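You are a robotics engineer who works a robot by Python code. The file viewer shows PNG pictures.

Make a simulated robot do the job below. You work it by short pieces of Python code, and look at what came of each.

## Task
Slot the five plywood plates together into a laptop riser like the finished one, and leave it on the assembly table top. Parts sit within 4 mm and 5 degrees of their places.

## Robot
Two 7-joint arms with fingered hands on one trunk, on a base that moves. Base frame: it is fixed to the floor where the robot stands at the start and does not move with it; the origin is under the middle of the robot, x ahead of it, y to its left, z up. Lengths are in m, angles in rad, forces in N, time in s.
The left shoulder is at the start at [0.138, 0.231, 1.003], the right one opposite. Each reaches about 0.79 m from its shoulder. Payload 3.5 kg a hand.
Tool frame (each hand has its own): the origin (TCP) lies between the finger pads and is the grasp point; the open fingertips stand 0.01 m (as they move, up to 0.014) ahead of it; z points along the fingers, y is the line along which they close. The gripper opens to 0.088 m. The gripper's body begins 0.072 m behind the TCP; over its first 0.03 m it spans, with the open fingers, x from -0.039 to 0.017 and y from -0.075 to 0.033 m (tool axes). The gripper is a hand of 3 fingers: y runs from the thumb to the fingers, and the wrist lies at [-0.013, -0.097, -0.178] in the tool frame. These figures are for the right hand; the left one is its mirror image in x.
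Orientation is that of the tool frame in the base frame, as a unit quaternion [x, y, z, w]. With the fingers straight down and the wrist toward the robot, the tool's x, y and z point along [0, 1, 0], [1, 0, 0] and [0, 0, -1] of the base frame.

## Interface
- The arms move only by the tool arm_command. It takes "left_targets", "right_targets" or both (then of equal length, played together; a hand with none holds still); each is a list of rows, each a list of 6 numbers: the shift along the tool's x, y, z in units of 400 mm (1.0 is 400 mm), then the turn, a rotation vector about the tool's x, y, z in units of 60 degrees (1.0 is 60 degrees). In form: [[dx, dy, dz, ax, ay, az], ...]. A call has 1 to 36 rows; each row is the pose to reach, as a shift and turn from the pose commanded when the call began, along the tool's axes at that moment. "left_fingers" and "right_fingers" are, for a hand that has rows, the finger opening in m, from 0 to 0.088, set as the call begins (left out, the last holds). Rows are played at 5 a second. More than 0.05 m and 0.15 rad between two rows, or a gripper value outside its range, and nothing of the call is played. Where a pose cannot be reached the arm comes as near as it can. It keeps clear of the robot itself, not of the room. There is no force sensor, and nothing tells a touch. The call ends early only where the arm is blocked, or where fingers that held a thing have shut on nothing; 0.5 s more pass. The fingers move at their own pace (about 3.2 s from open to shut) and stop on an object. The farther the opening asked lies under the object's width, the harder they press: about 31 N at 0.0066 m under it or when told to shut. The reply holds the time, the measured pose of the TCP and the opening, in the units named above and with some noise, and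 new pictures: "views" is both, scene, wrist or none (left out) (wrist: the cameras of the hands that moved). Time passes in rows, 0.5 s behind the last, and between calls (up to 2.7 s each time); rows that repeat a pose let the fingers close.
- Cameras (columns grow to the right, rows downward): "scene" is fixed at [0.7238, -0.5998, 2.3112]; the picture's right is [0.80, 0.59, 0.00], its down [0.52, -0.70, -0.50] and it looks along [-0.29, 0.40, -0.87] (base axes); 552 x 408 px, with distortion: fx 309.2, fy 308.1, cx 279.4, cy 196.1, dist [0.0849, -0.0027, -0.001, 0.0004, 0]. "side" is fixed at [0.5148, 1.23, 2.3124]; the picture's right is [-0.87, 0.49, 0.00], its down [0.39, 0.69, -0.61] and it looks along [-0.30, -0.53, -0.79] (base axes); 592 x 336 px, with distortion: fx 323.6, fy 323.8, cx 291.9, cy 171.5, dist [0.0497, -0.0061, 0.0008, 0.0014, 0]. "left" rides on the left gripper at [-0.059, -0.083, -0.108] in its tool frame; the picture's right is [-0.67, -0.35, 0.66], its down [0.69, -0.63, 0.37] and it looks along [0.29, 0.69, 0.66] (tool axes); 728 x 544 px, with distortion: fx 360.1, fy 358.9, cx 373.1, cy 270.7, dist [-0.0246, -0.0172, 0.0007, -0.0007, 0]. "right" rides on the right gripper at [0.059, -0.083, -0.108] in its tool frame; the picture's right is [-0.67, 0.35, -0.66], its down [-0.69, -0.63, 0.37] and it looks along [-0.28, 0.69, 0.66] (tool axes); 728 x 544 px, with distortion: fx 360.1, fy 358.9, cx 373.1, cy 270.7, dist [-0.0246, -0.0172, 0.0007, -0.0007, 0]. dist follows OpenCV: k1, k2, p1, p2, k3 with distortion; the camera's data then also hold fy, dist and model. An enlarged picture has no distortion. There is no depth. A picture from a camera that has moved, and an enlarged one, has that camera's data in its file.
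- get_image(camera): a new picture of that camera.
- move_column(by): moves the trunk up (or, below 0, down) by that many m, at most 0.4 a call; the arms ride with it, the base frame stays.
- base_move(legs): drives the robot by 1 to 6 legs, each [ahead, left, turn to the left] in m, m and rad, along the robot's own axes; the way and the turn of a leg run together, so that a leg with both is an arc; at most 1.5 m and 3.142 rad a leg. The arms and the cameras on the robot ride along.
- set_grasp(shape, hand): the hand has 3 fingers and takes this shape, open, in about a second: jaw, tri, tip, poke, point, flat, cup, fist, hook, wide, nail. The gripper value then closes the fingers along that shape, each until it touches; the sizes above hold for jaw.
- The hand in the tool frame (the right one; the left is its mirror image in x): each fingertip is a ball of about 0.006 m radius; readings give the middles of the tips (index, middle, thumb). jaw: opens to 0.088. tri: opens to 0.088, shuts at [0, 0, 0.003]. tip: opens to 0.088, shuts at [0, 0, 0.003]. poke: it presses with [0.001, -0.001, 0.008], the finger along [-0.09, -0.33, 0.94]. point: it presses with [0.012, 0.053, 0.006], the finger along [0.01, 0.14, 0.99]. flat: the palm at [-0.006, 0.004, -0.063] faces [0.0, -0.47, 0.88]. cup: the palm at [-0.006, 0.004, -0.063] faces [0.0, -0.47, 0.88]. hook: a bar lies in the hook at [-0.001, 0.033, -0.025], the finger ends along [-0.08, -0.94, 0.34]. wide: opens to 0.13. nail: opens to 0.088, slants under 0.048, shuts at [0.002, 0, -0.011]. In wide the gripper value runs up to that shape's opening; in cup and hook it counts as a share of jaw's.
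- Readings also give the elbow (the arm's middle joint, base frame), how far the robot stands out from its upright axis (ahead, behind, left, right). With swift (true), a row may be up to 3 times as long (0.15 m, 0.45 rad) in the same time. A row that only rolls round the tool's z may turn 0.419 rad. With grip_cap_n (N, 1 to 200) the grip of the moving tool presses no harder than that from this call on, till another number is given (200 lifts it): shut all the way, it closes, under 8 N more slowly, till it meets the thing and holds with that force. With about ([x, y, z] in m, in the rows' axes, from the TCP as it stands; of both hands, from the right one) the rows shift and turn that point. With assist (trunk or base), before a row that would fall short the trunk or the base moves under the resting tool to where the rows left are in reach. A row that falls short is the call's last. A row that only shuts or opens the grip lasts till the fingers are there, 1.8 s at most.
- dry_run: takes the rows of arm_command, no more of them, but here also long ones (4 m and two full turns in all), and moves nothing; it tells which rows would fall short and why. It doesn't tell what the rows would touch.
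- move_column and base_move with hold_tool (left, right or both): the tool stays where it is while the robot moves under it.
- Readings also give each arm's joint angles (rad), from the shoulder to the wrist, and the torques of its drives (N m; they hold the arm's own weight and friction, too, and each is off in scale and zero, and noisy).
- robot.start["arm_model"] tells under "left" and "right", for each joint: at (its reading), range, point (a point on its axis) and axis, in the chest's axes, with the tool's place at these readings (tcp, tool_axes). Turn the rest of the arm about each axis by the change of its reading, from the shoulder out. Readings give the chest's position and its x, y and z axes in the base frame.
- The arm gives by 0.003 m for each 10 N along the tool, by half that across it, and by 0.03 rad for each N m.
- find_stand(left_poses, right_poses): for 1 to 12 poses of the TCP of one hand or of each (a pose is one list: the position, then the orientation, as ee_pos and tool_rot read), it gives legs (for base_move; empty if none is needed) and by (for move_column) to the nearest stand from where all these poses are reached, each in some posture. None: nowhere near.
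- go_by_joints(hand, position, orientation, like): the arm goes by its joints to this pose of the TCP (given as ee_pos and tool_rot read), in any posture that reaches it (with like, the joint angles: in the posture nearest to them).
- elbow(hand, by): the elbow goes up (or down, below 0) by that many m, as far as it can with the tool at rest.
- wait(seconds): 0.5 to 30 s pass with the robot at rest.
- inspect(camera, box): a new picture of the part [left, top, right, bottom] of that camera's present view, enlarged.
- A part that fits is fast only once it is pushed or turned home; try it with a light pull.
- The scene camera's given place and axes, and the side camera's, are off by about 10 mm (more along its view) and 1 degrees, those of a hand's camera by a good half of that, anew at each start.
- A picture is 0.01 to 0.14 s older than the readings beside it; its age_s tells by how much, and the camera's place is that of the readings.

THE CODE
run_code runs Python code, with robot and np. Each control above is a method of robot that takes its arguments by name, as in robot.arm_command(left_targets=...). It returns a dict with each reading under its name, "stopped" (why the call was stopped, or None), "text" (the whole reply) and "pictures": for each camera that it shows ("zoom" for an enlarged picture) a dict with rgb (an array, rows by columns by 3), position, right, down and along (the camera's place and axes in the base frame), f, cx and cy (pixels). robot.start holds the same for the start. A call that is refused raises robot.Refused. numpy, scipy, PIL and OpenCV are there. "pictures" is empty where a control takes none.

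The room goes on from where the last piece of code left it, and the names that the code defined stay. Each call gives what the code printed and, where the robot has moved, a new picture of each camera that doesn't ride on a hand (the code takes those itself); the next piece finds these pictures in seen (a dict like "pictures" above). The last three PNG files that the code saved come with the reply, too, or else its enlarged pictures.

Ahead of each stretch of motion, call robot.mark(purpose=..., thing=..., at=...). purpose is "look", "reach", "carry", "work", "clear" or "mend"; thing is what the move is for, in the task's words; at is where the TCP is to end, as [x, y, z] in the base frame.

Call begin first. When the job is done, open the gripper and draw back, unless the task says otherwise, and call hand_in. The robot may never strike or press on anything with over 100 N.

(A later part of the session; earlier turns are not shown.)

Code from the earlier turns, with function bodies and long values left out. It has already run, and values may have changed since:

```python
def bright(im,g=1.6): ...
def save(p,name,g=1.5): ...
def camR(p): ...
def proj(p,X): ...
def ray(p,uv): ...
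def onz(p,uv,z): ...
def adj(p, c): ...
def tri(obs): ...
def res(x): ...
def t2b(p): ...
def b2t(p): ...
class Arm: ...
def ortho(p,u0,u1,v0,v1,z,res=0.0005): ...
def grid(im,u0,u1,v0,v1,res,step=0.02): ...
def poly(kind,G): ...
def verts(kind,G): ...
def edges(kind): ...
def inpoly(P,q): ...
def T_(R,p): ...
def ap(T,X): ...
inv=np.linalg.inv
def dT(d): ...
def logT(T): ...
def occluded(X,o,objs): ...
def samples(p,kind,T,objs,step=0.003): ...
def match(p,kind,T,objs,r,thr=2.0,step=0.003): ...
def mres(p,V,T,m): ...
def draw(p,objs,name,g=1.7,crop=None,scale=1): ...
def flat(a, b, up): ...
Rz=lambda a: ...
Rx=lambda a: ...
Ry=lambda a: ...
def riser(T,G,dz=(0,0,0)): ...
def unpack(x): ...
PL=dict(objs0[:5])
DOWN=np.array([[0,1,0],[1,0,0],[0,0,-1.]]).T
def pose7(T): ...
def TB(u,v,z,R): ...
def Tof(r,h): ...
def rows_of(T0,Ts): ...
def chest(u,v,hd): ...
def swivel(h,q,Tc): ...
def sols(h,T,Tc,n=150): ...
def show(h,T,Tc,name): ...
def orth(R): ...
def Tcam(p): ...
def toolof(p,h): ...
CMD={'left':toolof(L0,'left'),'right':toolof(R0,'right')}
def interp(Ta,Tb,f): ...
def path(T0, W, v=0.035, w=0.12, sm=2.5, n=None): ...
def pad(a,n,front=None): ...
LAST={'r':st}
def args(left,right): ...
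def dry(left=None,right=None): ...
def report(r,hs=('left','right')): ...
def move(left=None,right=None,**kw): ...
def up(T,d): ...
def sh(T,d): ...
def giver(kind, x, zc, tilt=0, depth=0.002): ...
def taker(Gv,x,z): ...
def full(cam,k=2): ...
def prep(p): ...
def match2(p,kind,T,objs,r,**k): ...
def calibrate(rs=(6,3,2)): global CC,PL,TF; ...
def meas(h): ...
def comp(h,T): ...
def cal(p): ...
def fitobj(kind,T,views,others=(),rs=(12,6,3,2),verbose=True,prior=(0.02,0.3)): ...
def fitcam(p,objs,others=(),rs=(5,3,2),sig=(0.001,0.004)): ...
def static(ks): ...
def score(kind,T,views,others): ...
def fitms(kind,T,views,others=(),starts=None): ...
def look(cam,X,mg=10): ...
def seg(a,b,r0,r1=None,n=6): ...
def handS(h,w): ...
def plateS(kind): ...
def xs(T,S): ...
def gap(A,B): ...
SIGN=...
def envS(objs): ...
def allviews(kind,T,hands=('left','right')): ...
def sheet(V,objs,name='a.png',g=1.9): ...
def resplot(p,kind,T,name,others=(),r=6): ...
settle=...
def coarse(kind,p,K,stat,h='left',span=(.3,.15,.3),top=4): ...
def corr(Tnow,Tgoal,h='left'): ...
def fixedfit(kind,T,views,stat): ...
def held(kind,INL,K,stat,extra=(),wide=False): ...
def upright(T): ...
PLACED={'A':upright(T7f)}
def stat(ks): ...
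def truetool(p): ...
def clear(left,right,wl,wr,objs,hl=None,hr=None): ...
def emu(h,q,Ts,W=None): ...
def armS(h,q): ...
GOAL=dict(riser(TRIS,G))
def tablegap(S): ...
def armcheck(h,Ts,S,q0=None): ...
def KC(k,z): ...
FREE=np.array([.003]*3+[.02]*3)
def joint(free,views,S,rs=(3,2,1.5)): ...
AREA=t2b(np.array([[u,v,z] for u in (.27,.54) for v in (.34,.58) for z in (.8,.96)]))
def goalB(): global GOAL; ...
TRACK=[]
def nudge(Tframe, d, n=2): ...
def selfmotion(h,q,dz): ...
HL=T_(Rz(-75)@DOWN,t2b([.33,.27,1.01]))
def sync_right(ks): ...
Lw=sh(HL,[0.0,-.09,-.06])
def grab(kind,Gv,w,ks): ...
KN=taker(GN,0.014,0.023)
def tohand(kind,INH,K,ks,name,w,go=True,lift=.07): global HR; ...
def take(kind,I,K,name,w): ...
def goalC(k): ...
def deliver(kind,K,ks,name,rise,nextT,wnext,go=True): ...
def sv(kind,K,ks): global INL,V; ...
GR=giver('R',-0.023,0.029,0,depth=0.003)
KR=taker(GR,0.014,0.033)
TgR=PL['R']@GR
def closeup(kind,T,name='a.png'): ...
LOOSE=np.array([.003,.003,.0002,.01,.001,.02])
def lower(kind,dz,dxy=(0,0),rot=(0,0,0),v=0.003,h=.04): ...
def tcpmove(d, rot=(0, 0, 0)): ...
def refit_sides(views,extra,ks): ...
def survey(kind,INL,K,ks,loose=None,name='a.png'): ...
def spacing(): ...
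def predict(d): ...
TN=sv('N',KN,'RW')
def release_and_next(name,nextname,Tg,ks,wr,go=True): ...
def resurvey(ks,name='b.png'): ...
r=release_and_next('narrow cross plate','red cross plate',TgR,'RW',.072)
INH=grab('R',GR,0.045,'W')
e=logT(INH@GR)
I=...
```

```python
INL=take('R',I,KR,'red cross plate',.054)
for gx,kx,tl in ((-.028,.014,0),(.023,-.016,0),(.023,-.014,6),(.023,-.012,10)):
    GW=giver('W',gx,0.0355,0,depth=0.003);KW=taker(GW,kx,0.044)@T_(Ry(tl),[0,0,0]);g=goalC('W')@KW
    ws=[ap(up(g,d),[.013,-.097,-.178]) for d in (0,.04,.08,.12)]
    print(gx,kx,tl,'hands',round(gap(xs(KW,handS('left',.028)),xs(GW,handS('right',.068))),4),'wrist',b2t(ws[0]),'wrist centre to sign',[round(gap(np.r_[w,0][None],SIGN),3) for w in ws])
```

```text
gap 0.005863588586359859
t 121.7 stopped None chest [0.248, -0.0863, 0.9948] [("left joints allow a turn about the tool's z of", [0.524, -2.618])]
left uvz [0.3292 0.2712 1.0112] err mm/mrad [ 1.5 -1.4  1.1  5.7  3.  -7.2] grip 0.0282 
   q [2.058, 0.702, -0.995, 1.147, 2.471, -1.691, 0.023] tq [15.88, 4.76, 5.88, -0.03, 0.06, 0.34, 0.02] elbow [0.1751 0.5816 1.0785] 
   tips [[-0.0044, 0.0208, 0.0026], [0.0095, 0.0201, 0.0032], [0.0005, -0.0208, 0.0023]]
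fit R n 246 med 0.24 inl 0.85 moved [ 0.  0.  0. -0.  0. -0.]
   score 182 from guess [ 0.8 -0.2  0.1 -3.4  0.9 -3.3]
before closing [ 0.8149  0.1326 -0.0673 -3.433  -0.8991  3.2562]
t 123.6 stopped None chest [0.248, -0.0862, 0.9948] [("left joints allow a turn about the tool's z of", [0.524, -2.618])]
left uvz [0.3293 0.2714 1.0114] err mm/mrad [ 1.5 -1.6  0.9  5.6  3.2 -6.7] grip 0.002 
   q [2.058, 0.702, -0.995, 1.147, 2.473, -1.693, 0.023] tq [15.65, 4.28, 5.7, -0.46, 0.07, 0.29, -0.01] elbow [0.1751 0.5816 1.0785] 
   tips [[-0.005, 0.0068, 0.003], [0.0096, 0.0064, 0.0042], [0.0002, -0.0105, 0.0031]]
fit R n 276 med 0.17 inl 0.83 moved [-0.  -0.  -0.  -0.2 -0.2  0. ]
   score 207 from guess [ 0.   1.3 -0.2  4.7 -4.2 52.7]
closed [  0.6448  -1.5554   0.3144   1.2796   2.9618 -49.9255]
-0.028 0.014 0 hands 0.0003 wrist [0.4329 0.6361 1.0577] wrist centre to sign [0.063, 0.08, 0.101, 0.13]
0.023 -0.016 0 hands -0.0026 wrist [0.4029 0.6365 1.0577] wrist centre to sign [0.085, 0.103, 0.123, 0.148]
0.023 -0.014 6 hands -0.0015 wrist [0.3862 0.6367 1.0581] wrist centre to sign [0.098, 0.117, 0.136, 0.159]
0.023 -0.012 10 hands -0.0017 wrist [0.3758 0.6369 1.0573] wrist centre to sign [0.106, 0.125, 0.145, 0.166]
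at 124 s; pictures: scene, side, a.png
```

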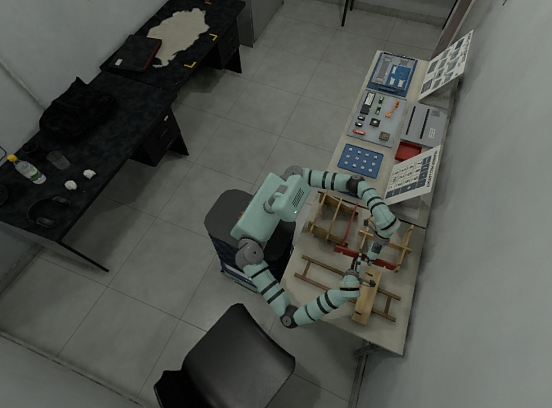

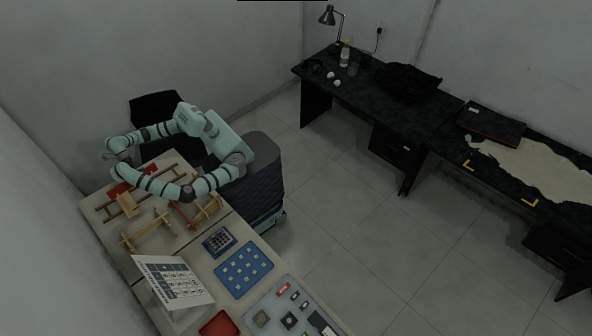

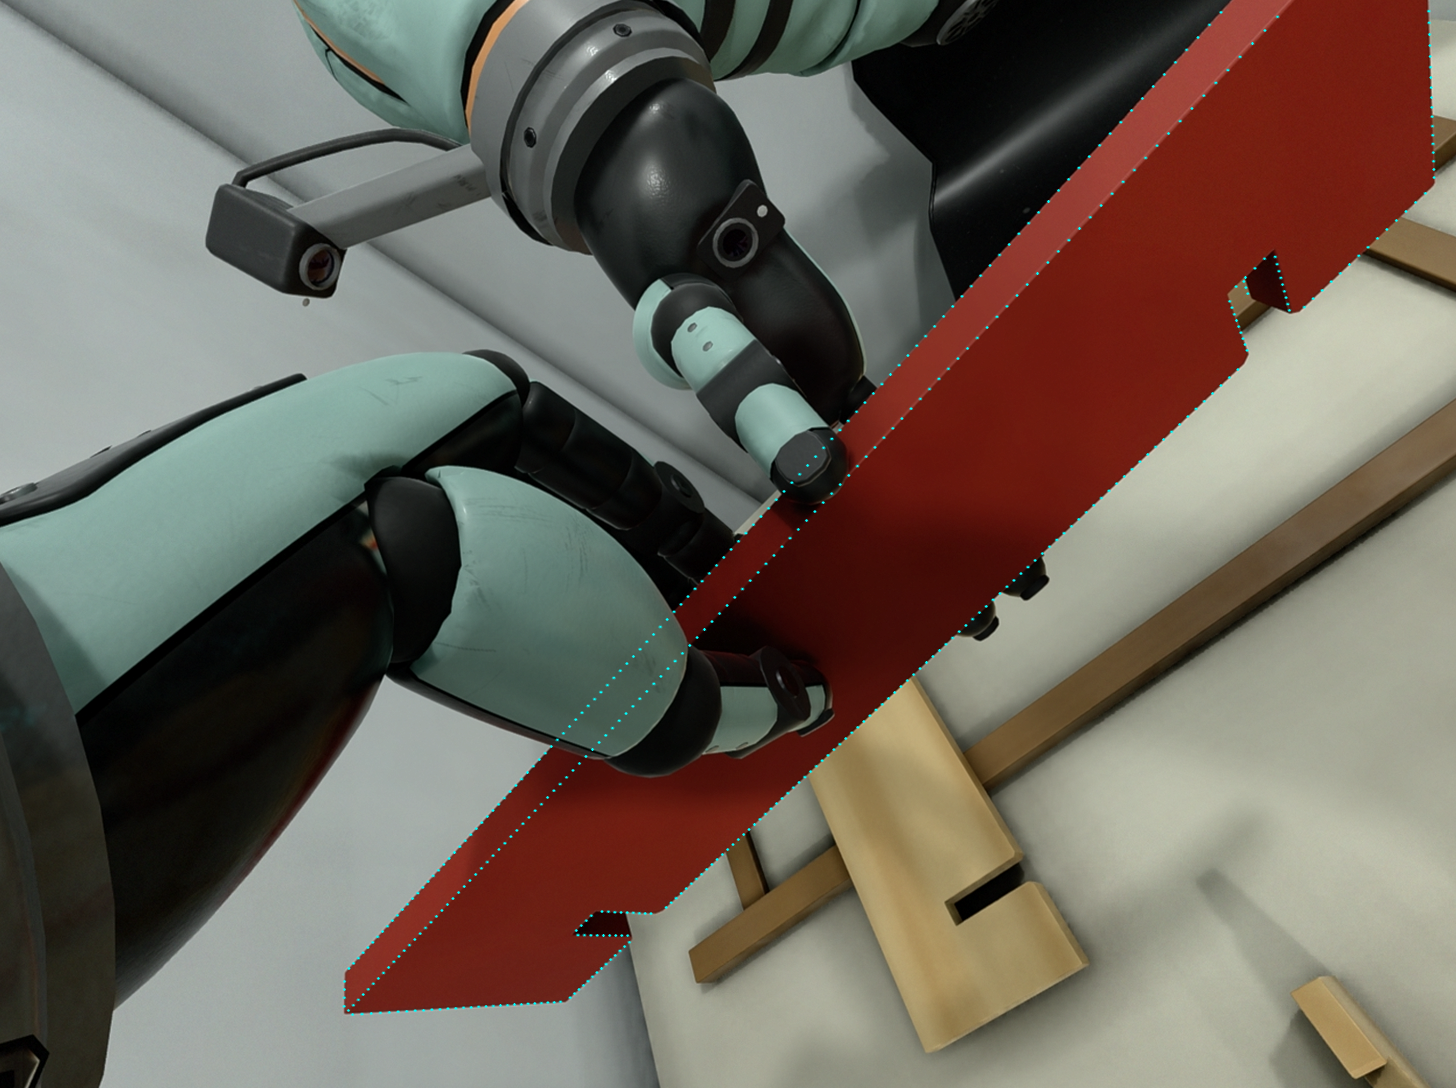

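```python
GW=giver('W',.023,0.0355,0,depth=0.003);KW=taker(GW,-.021,0.046)@T_(Ry(4),[0,0,0]);TgW=PL['W']@GW
INL=dT(np.array([0,0,0,.025,.03,.01]))@INL
r=deliver('R',KR,'W','red cross plate',.058,up(TgW,.05),.085)
if r: TR=sv('R',KR,'W');spacing()
```

```text
hand-hand [6, 6, 6, 8, 9, 11, 23, 46, 70, 89, 108, 128, 145, 156, 159, 159, 158, 157, 156, 156, 154, 146, 139, 134, 132, 132, 132]
L-R with loads [6, 6, 6, 8, 9, 11, 23, 46, 70, 89, 108, 128, 145, 156, 159, 159, 158, 157, 156, 156, 154, 146, 139, 134, 132, 132, 132]
L-env [140, 140, 140, 140, 140, 140, 136, 126, 109, 92, 78, 69, 63, 49, 35, 23, 16, 13, 13, 13, 13, 13, 13, 13, 13, 13, 13]
R-env [131, 131, 131, 133, 140, 141, 140, 138, 132, 124, 117, 108, 100, 91, 84, 78, 73, 68, 64, 60, 56, 52, 49, 45, 42, 40, 40]
left arm gaps [57, 57, 57, 57, 57, 57, 57, 54, 51, 48, 45, 43, 42, 39, 35, 31, 29, 28, 11] end q [ 1.74  0.67 -0.94  0.79  2.44 -1.72 -0.55] elbow [0.1831 0.5942 0.9821]
right arm gaps [99, 99, 99, 100, 102, 105, 108, 113, 119, 127, 133, 140, 145, 149, 152, 155, 157, 158, 159, 159, 159, 159, 158, 157, 155, 154, 153] end q [ 1.79  0.96 -1.15  1.6  -2.52  1.58 -2.58] elbow [ 0.1067 -0.068   1.0183]
DRY 19 27 every row is in reach
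t 130.9 stopped None chest [0.2484, -0.0858, 0.9943] [("left joints allow a turn about the tool's z of", [0.175, -2.967]), ("right joints allow a turn about the tool's z of", [1.745, -0.349])]
left uvz [0.4202 0.3693 0.8975] err mm/mrad [ 2.7 -1.7  1.2  0.7  2.3 -4.9] grip 0.0019 
   q [1.834, 0.679, -0.906, 0.784, 2.477, -1.82, -0.436] tq [18.15, 5.06, 4.93, 1.11, 0.34, 0.32, 0.0] elbow [0.1829 0.5879 1.0117] 
   tips [[-0.005, 0.0068, 0.003], [0.0092, 0.0048, 0.0026], [0.0002, -0.0105, 0.0031]]
right uvz [0.3967 0.1588 0.8691] err mm/mrad [0.2 0.2 0.3 5.9 0.7 5.2] grip 0.0811 
   q [1.838, 0.965, -1.215, 1.585, -2.477, 1.543, -2.543] tq [14.39, 4.24, 5.85, -0.04, -0.27, -0.28, 0.04] elbow [ 0.1075 -0.0657  1.0282] 
   tips [[0.0051, 0.048, 0.0018], [-0.0089, 0.0485, 0.0045], [0.0001, -0.0486, 0.002]]
fit R n 289 med 0.13 inl 0.91 moved [-0.  0. -0. -0. -0.  0.]
   score 230 from guess [  0.2  -1.5  -0.  -29.1  -1.8  73.8]
fit R n 500 med 0.1 inl 0.97 moved [ 0.   0.1 -0.   3.5 -0.7 -0.3]
joint {'left:A': (65, 84), 'left:B': (66, 68), 'left:N': (31, 80), 'left:R': (282, 91), 'scene:A': (176, 96), 'scene:B': (293, 94), 'scene:N': (252, 95), 'scene:R': (308, 96), 'side:A': (251, 93), 'side:B': (201, 93), 'side:N': (235, 98), 'side:R': (186, 98)}
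A moved [ 0.2   0.03 -0.17  0.93  0.05  0.93]
B moved [-0.15  0.06 -0.    0.64  0.11  0.05]
N moved [-0.    0.26  0.03  7.62  0.28  0.23]
in hand [   0.7   -2.     0.3   -4.8   36.9 -113.2]
>> to goal [  2.44  -0.16  55.78 -27.97  -4.88  76.1 ]  tool vs cmd [ 2.25 -1.59  2.1   0.7   2.87 -3.94]
   slot A along cross (u) 2.27  across (v) 7.09  over side slot bottom 36.0 lean 1.4
   slot B along cross (u) 2.54  across (v) -7.37  over side slot bottom 35.2 lean -0.1
   spacing at the feet (R,N,W): [189.75 189.92 190.1 ] shift -2.04
at 131 s; pictures: scene, side, a.png
```

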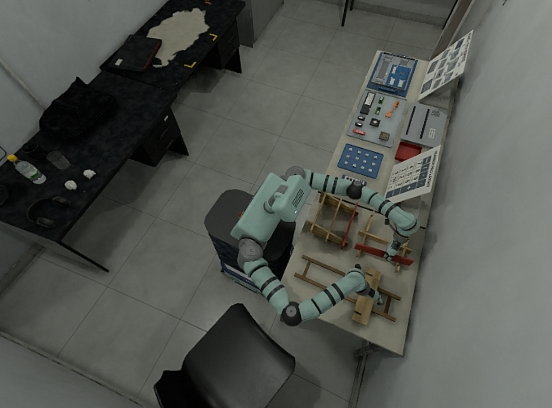

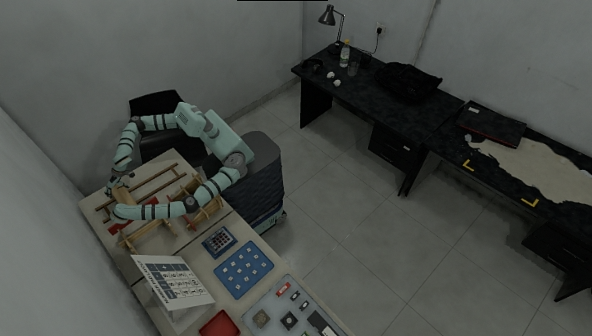

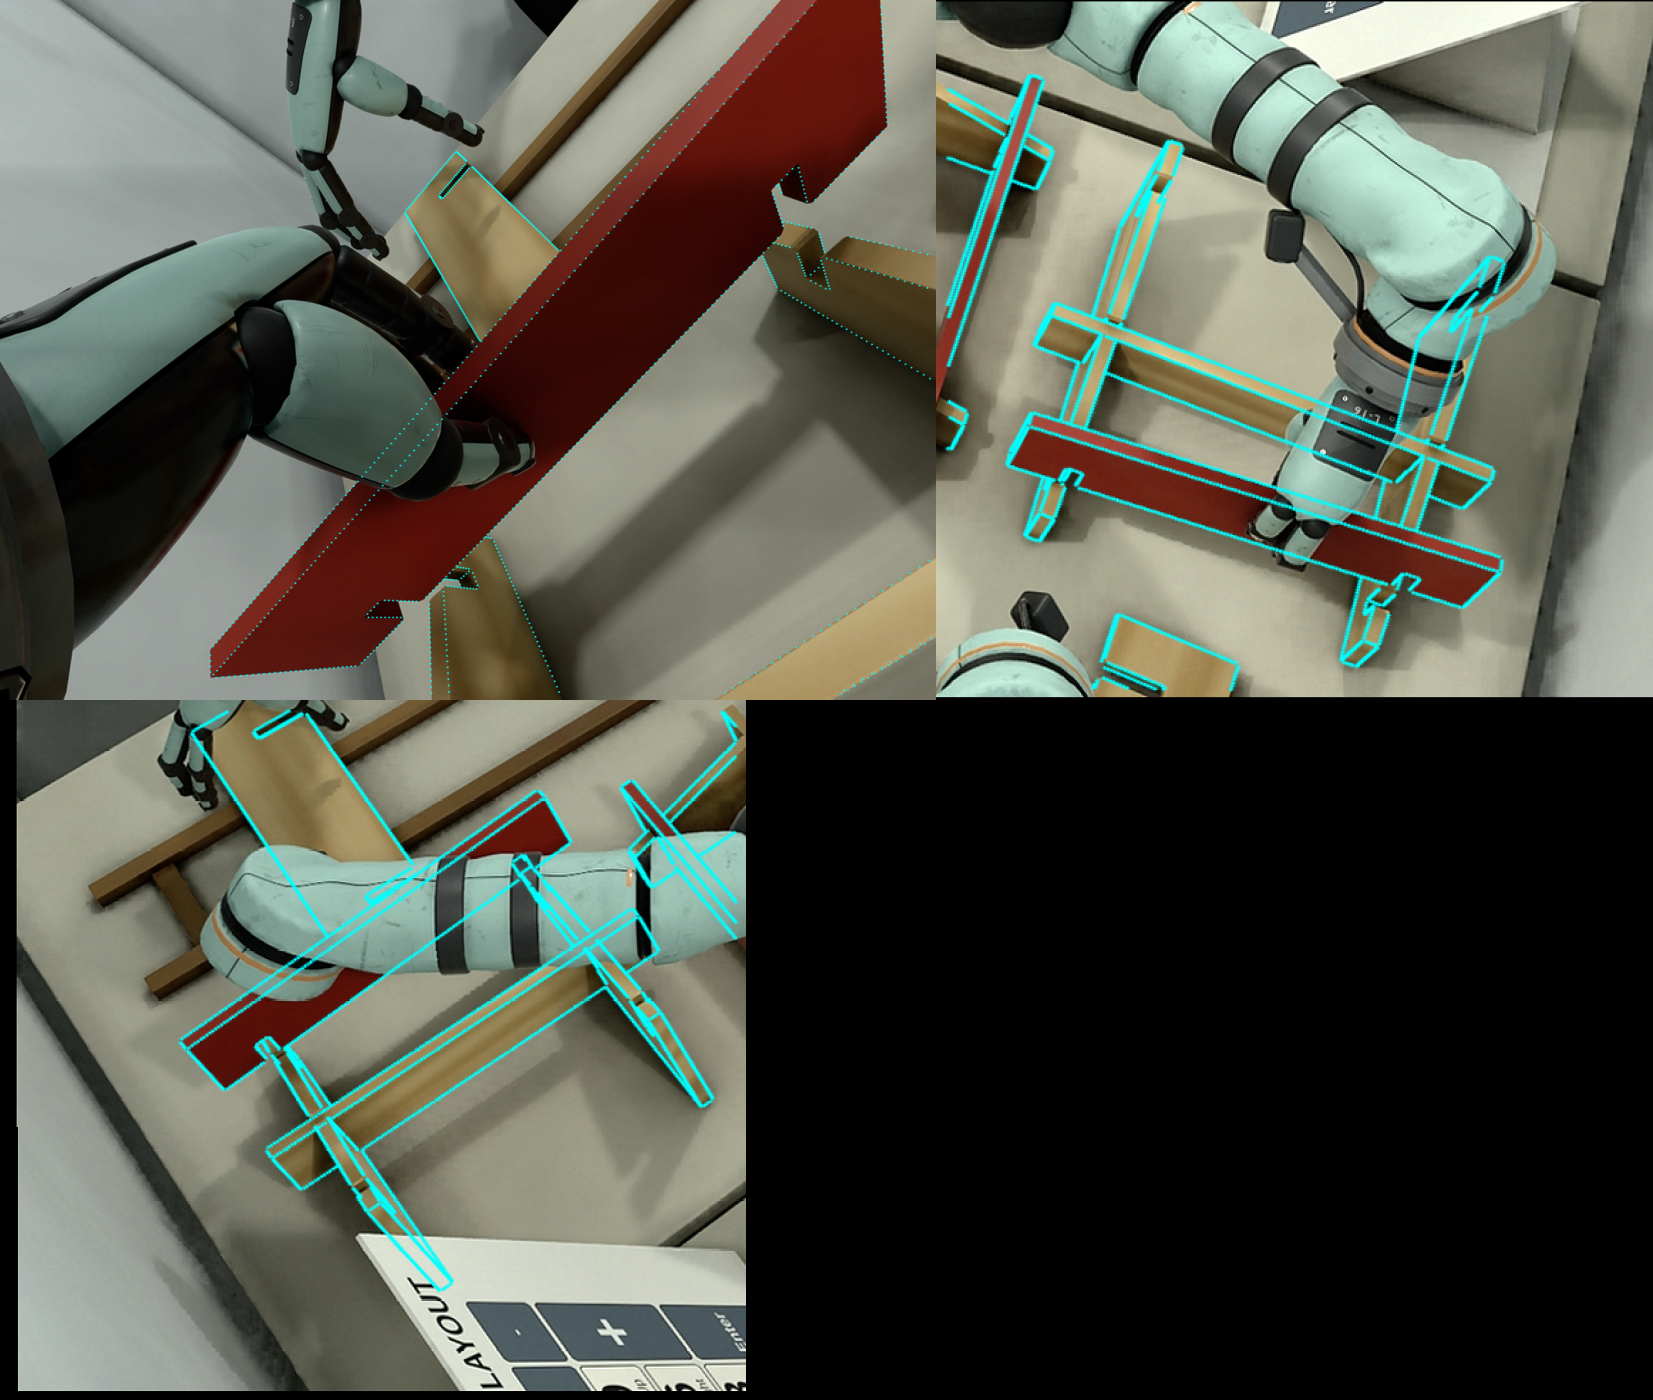

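```python
pl=path(CMD['left'],[corr(TR,up(GOAL['R'],.054)),corr(TR,up(GOAL['R'],.0465))],v=0.003,w=0.035,sm=1.5)
armcheck('left',pl+[corr(TR,GOAL['R'])],stat('W'))
if dry(pl+[corr(TR,GOAL['R'])]):
    r=move(left=pl);TR=sv('R',KR,'W');closeup('R',TR)
```

```text
left arm gaps [27, 28, 30, 30, 29, 28, 28, 14] end q [ 1.77  0.61 -0.91  0.69  2.46 -1.84 -0.58] elbow [0.1852 0.5758 0.9863]
DRY 8 0 every row is in reach
t 132.6 stopped None chest [0.2485, -0.0859, 0.9943] [("left joints allow a turn about the tool's z of", [0.0, -3.142])]
left uvz [0.4176 0.3662 0.8881] err mm/mrad [ 2.6 -0.3  1.3  3.5 -0.5 -6.8] grip 0.0019 
   q [1.852, 0.627, -0.909, 0.698, 2.501, -1.904, -0.482] tq [18.76, 4.77, 4.56, 1.31, 0.33, 0.29, 0.02] elbow [0.1856 0.572  1.0129] 
   tips [[-0.005, 0.0068, 0.003], [0.0092, 0.0048, 0.0026], [0.0002, -0.0105, 0.0031]]
fit R n 284 med 0.15 inl 0.94 moved [ 0.   0.  -0.   0.1  0.1 -0. ]
   score 231 from guess [ 0.2  0.   0.   0.2 -1.  -1.1]
fit R n 463 med 0.12 inl 0.97 moved [ 0.1  0.1 -0.   3.1 -1.7 -0.3]
joint {'left:A': (62, 74), 'left:B': (52, 69), 'left:N': (23, 73), 'left:R': (277, 94), 'scene:A': (156, 95), 'scene:B': (298, 93), 'scene:N': (251, 95), 'scene:R': (294, 97), 'side:A': (252, 92), 'side:B': (216, 91), 'side:N': (241, 98), 'side:R': (163, 95)}
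A moved [-0.01 -0.    0.06  0.06  0.19  0.18]
B moved [ 0.03 -0.05 -0.01 -0.41 -0.03  0.2 ]
N moved [-0.02 -0.21  0.01 -4.95  0.15  0.12]
in hand [   0.8   -2.     0.2   -4.6   37.9 -112.1]
>> to goal [ 0.13 -0.5  47.36  3.47  0.73  1.59]  tool vs cmd [ 2.42 -1.04  1.21  3.34  0.32 -6.25]
   slot A along cross (u) 0.21  across (v) -0.32  over side slot bottom 27.1 lean 1.5
   slot B along cross (u) 0.02  across (v) -0.62  over side slot bottom 27.2 lean -0.6
at 133 s; pictures: scene, side, a.png
```

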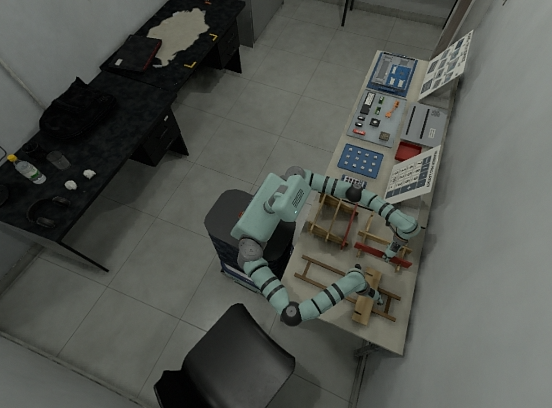

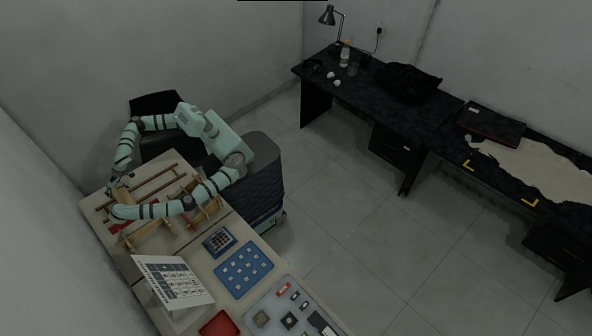

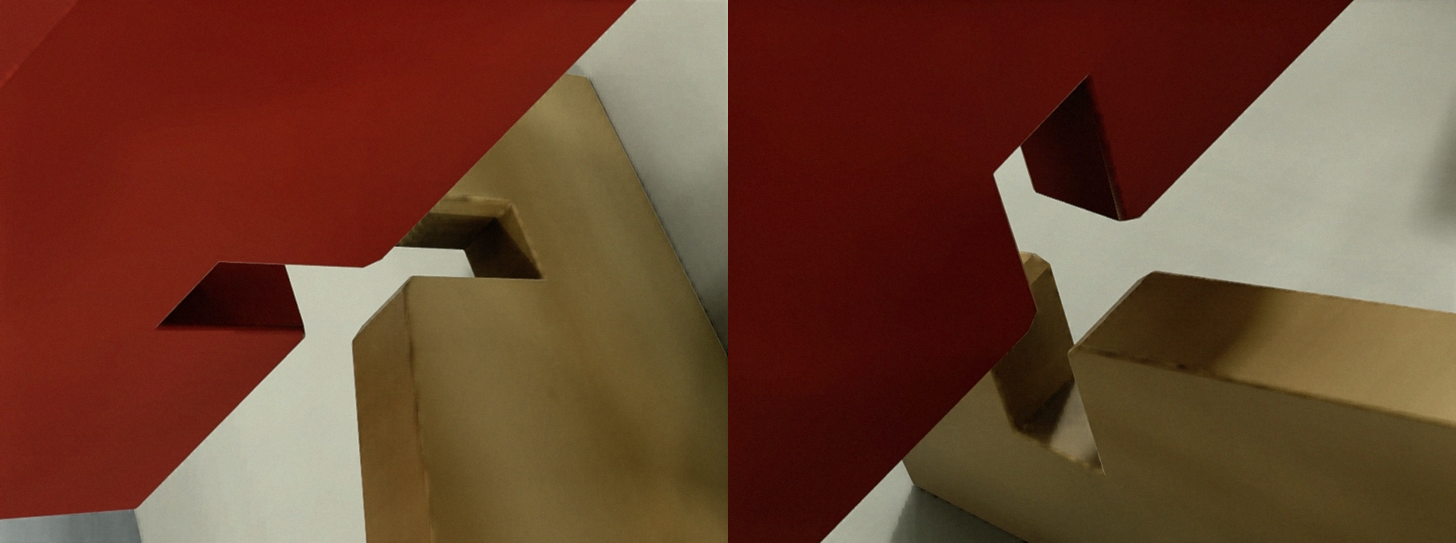

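```python
def insert(kind,K,ks,T,stops,name):
    robot.mark(purpose='work',thing=name,at=list(map(float,(GOAL[kind]@inv(INL))[:3,3])))
    for z in stops:
        e=logT(inv(GOAL[kind])@T)*1000
        r=lower(kind,(e[2]-z)/1000,(-.7*e[0],-.7*(e[1]+.12)),v=.003,h=e[2]/1000);T=sv(kind,K,ks);spacing()
        e=logT(inv(GOAL[kind])@T)*1000
        if r['stopped'] or abs(e[0])>.8 or abs(e[1]+.12)+abs(e[5])*.095>.9 or abs(e[4])>15 or abs(e[3])>20 or e[2]>max(z,0)+1.5: print('PAUSE');break
    closeup(kind,T);return T
TR=insert('R',KR,'W',TR,[36,25,14],'red cross plate')
```

```text
t 134.1 stopped None chest [0.2485, -0.0858, 0.9943] [("left joints allow a turn about the tool's z of", [0.175, -3.142])]
left uvz [0.4174 0.3679 0.8776] err mm/mrad [ 2.3 -1.8  0.4  4.1  0.2 -7.7] grip 0.0019 
   q [1.827, 0.63, -0.908, 0.721, 2.482, -1.881, -0.496] tq [17.96, 5.42, 4.74, 1.46, 0.36, 0.3, 0.01] elbow [0.1857 0.5743 1.0066] 
   tips [[-0.005, 0.0068, 0.003], [0.0092, 0.0048, 0.0026], [0.0002, -0.0105, 0.0031]]
fit R n 273 med 0.11 inl 0.92 moved [ 0.   0.   0.   0.   0.1 -0.1]
   score 223 from guess [-0.  -0.  -0.  -0.  -0.3 -0.4]
fit R n 466 med 0.11 inl 0.97 moved [ 0.   0.1 -0.   2.9 -0.5 -0.3]
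joint {'left:A': (48, 87), 'left:B': (42, 64), 'left:N': (22, 72), 'left:R': (266, 92), 'scene:A': (149, 95), 'scene:B': (290, 95), 'scene:N': (250, 95), 'scene:R': (296, 96), 'side:A': (245, 93), 'side:B': (202, 92), 'side:N': (229, 99), 'side:R': (162, 98)}
A moved [ 0.02  0.01 -0.01  0.1   0.12  0.05]
B moved [ 0.01  0.01  0.02 -0.03  0.05 -0.21]
N moved [-0.02  0.01  0.01  0.01 -0.01 -0.04]
in hand [   0.7   -2.     0.3   -4.6   38.3 -111.7]
>> to goal [-0.02  0.21 35.92  3.94  0.33  1.13]  tool vs cmd [ 2.35 -1.47  1.26  4.01  0.43 -6.3 ]
   slot A along cross (u) 0.07  across (v) 0.34  over side slot bottom 15.7 lean 1.6
   slot B along cross (u) -0.11  across (v) 0.13  over side slot bottom 15.7 lean -0.6
   spacing at the feet (R,N,W): [189.72 189.88 190.04] shift -2.07
t 135.6 stopped None chest [0.2485, -0.0858, 0.9943] [("left joints allow a turn about the tool's z of", [0.175, -3.142])]
left uvz [0.417  0.3665 0.8653] err mm/mrad [ 2.1 -0.5  1.7  4.8 -1.3 -8.7] grip 0.0019 
   q [1.803, 0.63, -0.904, 0.737, 2.464, -1.859, -0.51] tq [18.11, 5.47, 4.77, 1.46, 0.36, 0.28, 0.01] elbow [0.1847 0.5798 0.9986] 
   tips [[-0.005, 0.0068, 0.003], [0.0092, 0.0048, 0.0026], [0.0002, -0.0105, 0.0031]]
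fit R n 255 med 0.1 inl 0.98 moved [ 0. -0. -0.  0.  0. -0.]
   score 217 from guess [ 0.1  0.  -0.1  0.4 -2.8 -0.3]
fit R n 454 med 0.11 inl 0.97 moved [ 0.   0.  -0.   0.7 -1.5 -0.1]
joint {'left:A': (41, 85), 'left:B': (23, 73), 'left:N': (21, 100), 'left:R': (248, 97), 'scene:A': (150, 92), 'scene:B': (281, 93), 'scene:N': (244, 95), 'scene:R': (287, 97), 'side:A': (239, 96), 'side:B': (192, 90), 'side:N': (220, 98), 'side:R': (154, 97)}
A moved [ 0.02 -0.04  0.1   0.03  0.23  0.74]
B moved [ 0.    0.01  0.15 -0.77  0.05 -1.52]
N moved [-0.   -0.    0.    0.16 -0.19  0.12]
in hand [   0.7   -2.     0.3   -4.1   41.1 -111.4]
>> to goal [-0.16  0.22 24.47  4.08 -2.12  0.01]  tool vs cmd [ 2.08 -1.67  1.62  4.04  0.05 -5.66]
   slot A along cross (u) -0.19  across (v) 0.22  over side slot bottom 4.5 lean 1.6
   slot B along cross (u) -0.12  across (v) 0.22  over side slot bottom 4.0 lean -1.4
   spacing at the feet (R,N,W): [189.97 189.93 189.9 ] shift -1.76
t 137.1 stopped None chest [0.2482, -0.0881, 0.9946] [("left joints allow a turn about the tool's z of", [0.175, -3.142])]
left uvz [0.4168 0.3675 0.8552] err mm/mrad [ 1.6 -1.7  1.4  4.7 -3.  -7.4] grip 0.002 
   q [1.784, 0.627, -0.902, 0.745, 2.447, -1.84, -0.524] tq [17.97, 5.51, 4.77, 1.71, 0.32, 0.34, 0.04] elbow [0.1832 0.5808 0.9901] 
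   tips [[-0.005, 0.0068, 0.003], [0.0092, 0.0048, 0.0026], [0.0002, -0.0105, 0.0031]]
fit R n 239 med 0.1 inl 0.98 moved [ 0. -0. -0.  0.  0. -0.]
   score 203 from guess [-0.  -0.   0.1 -3.4  2.1 -1.6]
fit R n 432 med 0.1 inl 0.97 moved [ 0.   0.  -0.   0.4 -0.2 -0.3]
joint {'left:A': (33, 84), 'left:B': (21, 85), 'left:N': (19, 89), 'left:R': (231, 97), 'scene:A': (151, 92), 'scene:B': (276, 93), 'scene:N': (245, 96), 'scene:R': (276, 96), 'side:A': (230, 96), 'side:B': (181, 89), 'side:N': (209, 98), 'side:R': (148, 98)}
A moved [-0.6   0.15 -0.05  0.36 -0.02 -3.05]
B moved [ 0.04  0.04 -0.03 -0.09 -0.04 -2.04]
N moved [-0.07 -0.02  0.02  0.15  0.27 -0.39]
in hand [   0.8   -2.1    0.3   -7.6   39.2 -109.7]
>> to goal [ 0.09 -0.07 14.15  0.55 -0.09  2.75]  tool vs cmd [ 2.07 -1.37  1.54  3.62 -0.47 -5.96]
   slot A along cross (u) 0.16  across (v) 0.18  over side slot bottom -6.0 lean 2.0
   slot B along cross (u) 0.02  across (v) -0.34  over side slot bottom -6.1 lean -1.4
   spacing at the feet (R,N,W): [189.78 189.83 189.88] shift -2.02
at 137 s; pictures: scene, side, a.png
```

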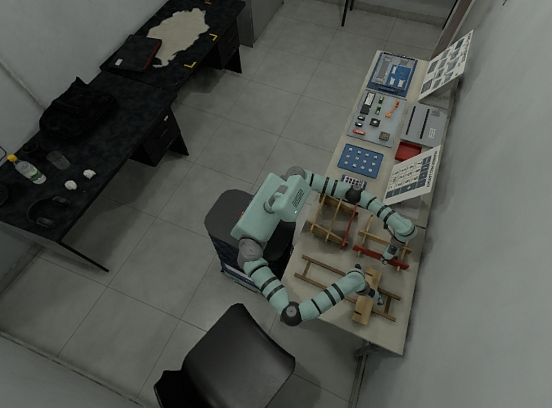

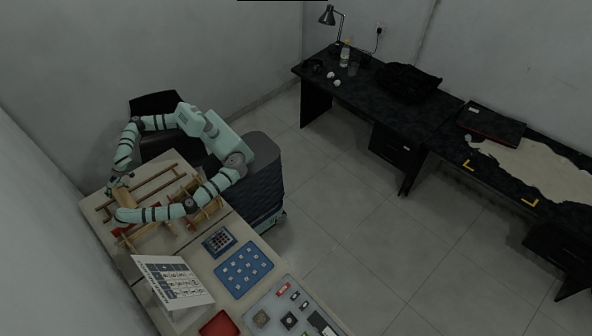

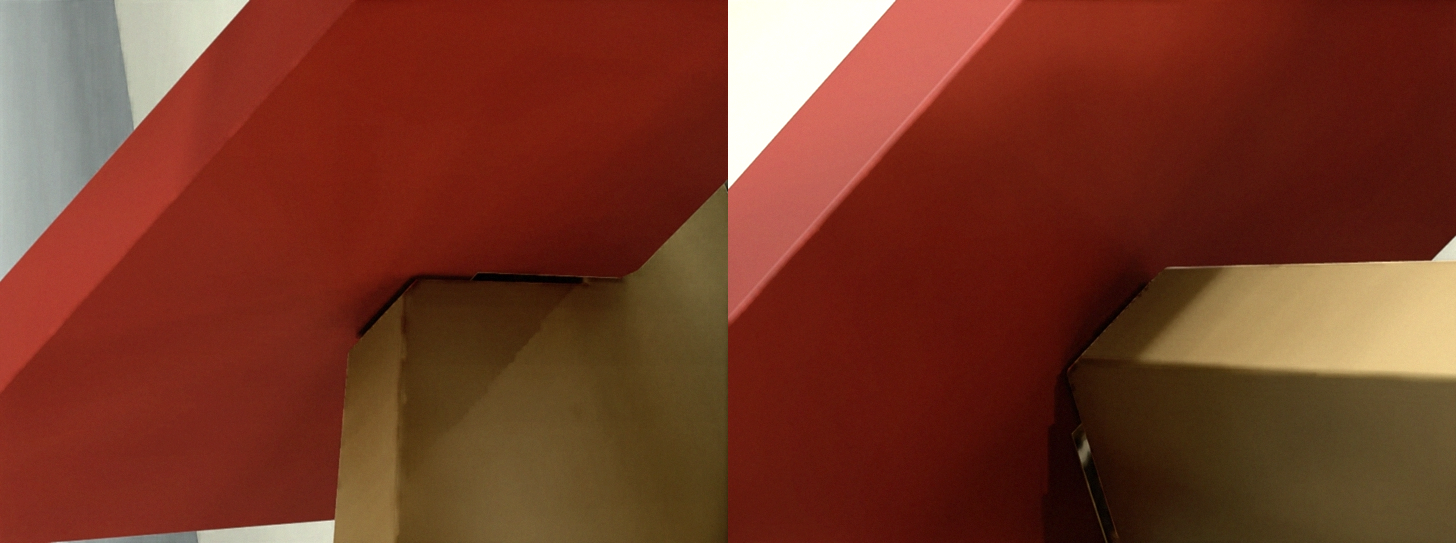

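```python
TR=insert('R',KR,'W',TR,[-1.8],'red cross plate')
```

```text
t 138.8 stopped None chest [0.2477, -0.088, 0.9948] [("left joints allow a turn about the tool's z of", [0.175, -3.142])]
left uvz [0.4163 0.3645 0.8397] err mm/mrad [ 1.5  1.3  0.9  2.7 -0.5 -6.9] grip 0.0023 
   q [1.758, 0.62, -0.899, 0.749, 2.423, -1.813, -0.548] tq [16.72, 3.86, 3.91, 1.16, 0.14, 0.0, -0.03] elbow [0.1844 0.5784 0.9826] 
   tips [[-0.005, 0.0068, 0.003], [0.0092, 0.0048, 0.0026], [0.0002, -0.0105, 0.0031]]
fit R n 207 med 0.1 inl 0.99 moved [-0.  -0.  -0.  -0.  -0.3  0.3]
   score 170 from guess [ 0.3  0.   0.4 -3.   2.4 -3.2]
fit R n 417 med 0.1 inl 0.98 moved [ 0.   0.  -0.   0.8 -0.1  0.1]
joint {'left:A': (26, 96), 'left:B': (23, 78), 'left:N': (17, 100), 'left:R': (198, 97), 'scene:A': (166, 95), 'scene:B': (273, 91), 'scene:N': (253, 94), 'scene:R': (271, 97), 'side:A': (230, 95), 'side:B': (180, 88), 'side:N': (197, 98), 'side:R': (141, 98)}
A moved [-0.19  0.01  0.01  0.32  0.15 -0.  ]
B moved [-0.12  0.01  0.03 -0.22  0.27 -0.15]
N moved [-0.02 -0.25  0.01 -0.6   0.74 -1.26]
in hand [   1.1   -2.2   -0.1  -10.7   37.  -106.5]
>> to goal [ 0.14 -0.27 -0.   -3.03  0.45  1.89]  tool vs cmd [ 2.15 -1.09  0.12  3.39 -0.16 -6.15]
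   slot A along cross (u) 0.23  across (v) -0.11  over side slot bottom -20.2 lean 2.3
   slot B along cross (u) 0.06  across (v) -0.47  over side slot bottom -20.2 lean -1.7
   spacing at the feet (R,N,W): [189.8  189.84 189.87] shift -2.05
at 139 s; pictures: scene, side, a.png
```

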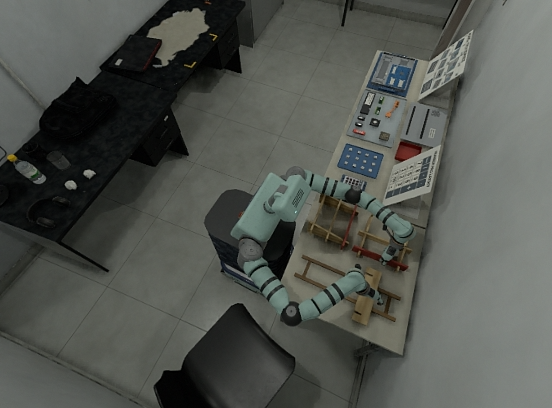

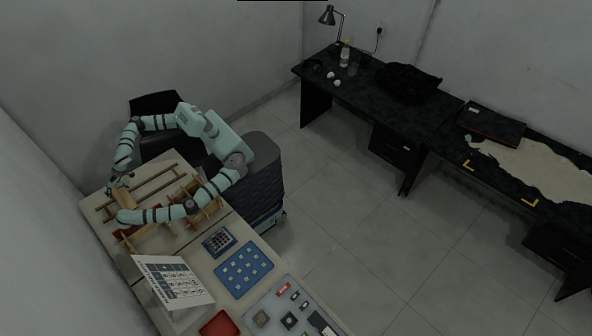

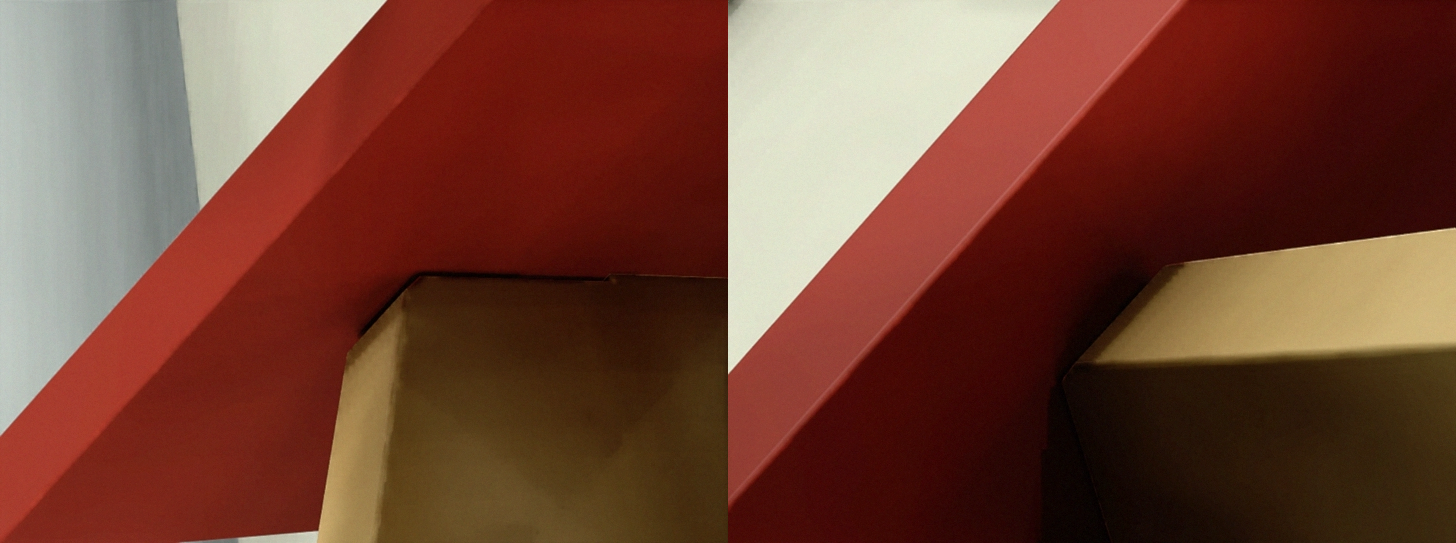

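```python
PLACED['R']=TR
HL=T_(Rz(-75)@DOWN@Ry(4),t2b([.27,.28,1.05]));Lw=sh(HL,[0.0,-.10,-.06]);cl=CMD['left']
HR=HL@inv(KW)@GW
qr=emu('right',LAST['r']['right_joint angles'],[TgW])[-1]
p2=path(TgW,[(up(TgW,.07),.02),up(interp(up(TgW,.07),HR,.3),.01),HR]);l2=path(Lw,[up(HL,.055)],v=.015);l2=pad(l2,len(p2)+1,front=Lw)
o2=clear(l2+[up(HL,.03),HL],p2,.028,.068,stat(''),hr=('W',inv(GW)));armcheck('right',p2,stat(''),qr)
g=goalC('W')@KW
armcheck('left',[up(cl,.08),Lw,up(HL,.055),HL,up(g,.14),up(g,.07),g],stat(''))
dry([up(cl,.08)]+[Lw]*(len(p2)-1)+[up(HL,.055),HL],[TgW]+p2+[HR])
```

```text
hand-hand [181, 175, 165, 157, 151, 148, 151, 154, 159, 167, 175, 185, 180, 169, 157, 144, 127, 108, 89, 68, 49, 32, 22, 17, 16, 8, 4]
L-R with loads [181, 175, 165, 157, 151, 148, 151, 154, 147, 126, 104, 85, 68, 57, 50, 47, 47, 46, 42, 35, 27, 20, 18, 17, 16, 8, 4]
L-env [225, 225, 225, 225, 225, 225, 225, 225, 225, 225, 225, 225, 225, 225, 225, 226, 228, 232, 234, 234, 234, 236, 238, 240, 240, 216, 188]
R-env [52, 52, 52, 53, 57, 64, 74, 86, 99, 111, 121, 129, 133, 138, 142, 146, 149, 151, 153, 153, 152, 151, 150, 150, 150, 150, 150]
right arm gaps [145, 148, 154, 160, 162, 160, 156, 151, 146, 142, 136, 130, 125, 120, 128, 111, 83, 125, 115, 107, 99, 94, 91, 90] end q [ 1.55  0.92 -1.14  1.41 -2.13 -1.21 -1.77] elbow [ 0.0987 -0.0762  0.9512]
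left arm gaps [38, 79, 79, 64, 62, 50, 41] end q [ 1.53  1.14 -0.75  1.21  2.53 -1.82 -0.52] elbow [0.1246 0.7362 0.9866]
DRY 26 26 every row is in reach
at 139 s; pictures: scene, side
```

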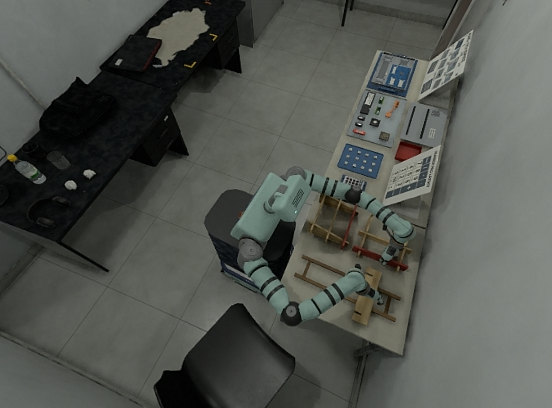

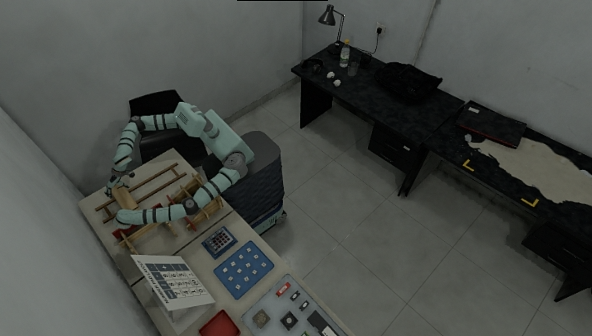

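```python
r=release_and_next('red cross plate','wide cross plate',TgW,'W',.085)
if r: resurvey('W')
```

```text
cam right n 328 med 0.16 dv [-0.96  0.29  0.1   1.04  1.93  1.26]
right true vs cmd [ 0.5257 -0.3672  0.4415  3.0999  0.7589  6.254 ]
hand-hand [143, 139, 133, 127, 118, 105, 94, 93, 106, 127, 149, 166, 178, 183]
L-R with loads [143, 139, 133, 127, 118, 105, 94, 93, 106, 127, 149, 166, 178, 183]
L-env [8, 8, 10, 23, 42, 64, 89, 114, 136, 157, 180, 203, 218, 224]
R-env [39, 39, 39, 39, 39, 39, 37, 31, 21, 13, 7, 3, 2, 2]
left arm gaps [15, 18, 23, 29, 33, 35, 39, 45, 52, 59, 66, 73, 78, 79] end q [ 2.13  1.05 -0.88  1.42  2.72 -1.93  0.21] elbow [0.1361 0.6724 1.1174]
right arm gaps [159, 159, 159, 159, 159, 159, 158, 156, 153, 150, 148, 145, 144, 144] end q [ 1.74  0.95 -1.23  1.61 -2.54  1.47 -2.47] elbow [ 0.1063 -0.07    1.0009]
DRY 14 14 every row is in reach
t 140.3 stopped None chest [0.248, -0.0881, 0.9947] [("left joints allow a turn about the tool's z of", [0.175, -3.142])]
left uvz [0.4162 0.3662 0.8386] err mm/mrad [ 0.1 -0.3  2.  -0.3 -0.7 -5.3] grip 0.0335 
   q [1.756, 0.62, -0.899, 0.749, 2.423, -1.813, -0.548] tq [17.8, 5.01, 4.51, 1.46, 0.26, 0.22, 0.0] elbow [0.1845 0.5782 0.9796] 
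   tips [[-0.0051, 0.0225, 0.0033], [0.0094, 0.0222, 0.0032], [0.001, -0.0241, 0.003]]
t 144.2 stopped None chest [0.2469, -0.086, 0.9932] [("left joints allow a turn about the tool's z of", [0.175, -2.618]), ("right joints allow a turn about the tool's z of", [1.745, -0.524])]
left uvz [0.2656 0.3817 1.1093] err mm/mrad [ 0.5 -1.8  0.6 -0.  -2.1 -2. ] grip 0.0336 
   q [2.138, 1.051, -0.88, 1.443, 2.707, -1.908, 0.22] tq [12.99, 2.23, 5.41, -1.36, 0.0, 0.29, -0.01] elbow [0.1351 0.67   1.1179] 
   tips [[-0.0051, 0.0225, 0.0033], [0.0094, 0.0222, 0.0032], [0.001, -0.0241, 0.003]]
right uvz [0.3973 0.1593 0.8206] err mm/mrad [ 0.7  0.8 -1.2 -1.   0.1 -1.7] grip 0.0811 
   q [1.749, 0.946, -1.236, 1.599, -2.536, 1.457, -2.471] tq [14.55, 4.31, 5.85, 0.28, -0.29, -0.28, 0.06] elbow [ 0.1067 -0.068   1.0053] 
   tips [[0.0051, 0.048, 0.0018], [-0.0089, 0.0485, 0.0045], [0.0001, -0.0486, 0.002]]
cam right n 267 med 0.14 dv [-0.03  1.26  0.58  0.23  2.22  0.23]
right true vs cmd [-0.4589  0.5342 -0.5838 -2.6889 -1.0541 -0.8636]
joint {'scene:A': (296, 96), 'scene:B': (154, 96), 'scene:N': (304, 97), 'scene:R': (305, 98), 'side:A': (227, 94), 'side:B': (298, 90), 'side:N': (291, 100), 'side:R': (296, 100)}
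A moved [ 0.02 -0.07  0.03 -1.05  0.06 -0.74]
B moved [ 0.06  0.   -0.14  0.78  0.06 -0.05]
N moved [ 0.02  0.03 -0.04 -0.41 -0.98 -0.61]
R moved [-0.04  0.07 -0.06  0.64  0.12 -0.45]
   spacing at the feet (R,N,W): [189.81 189.91 190.01] shift -2.08
at 144 s; pictures: scene, side, a.png, b.png
```

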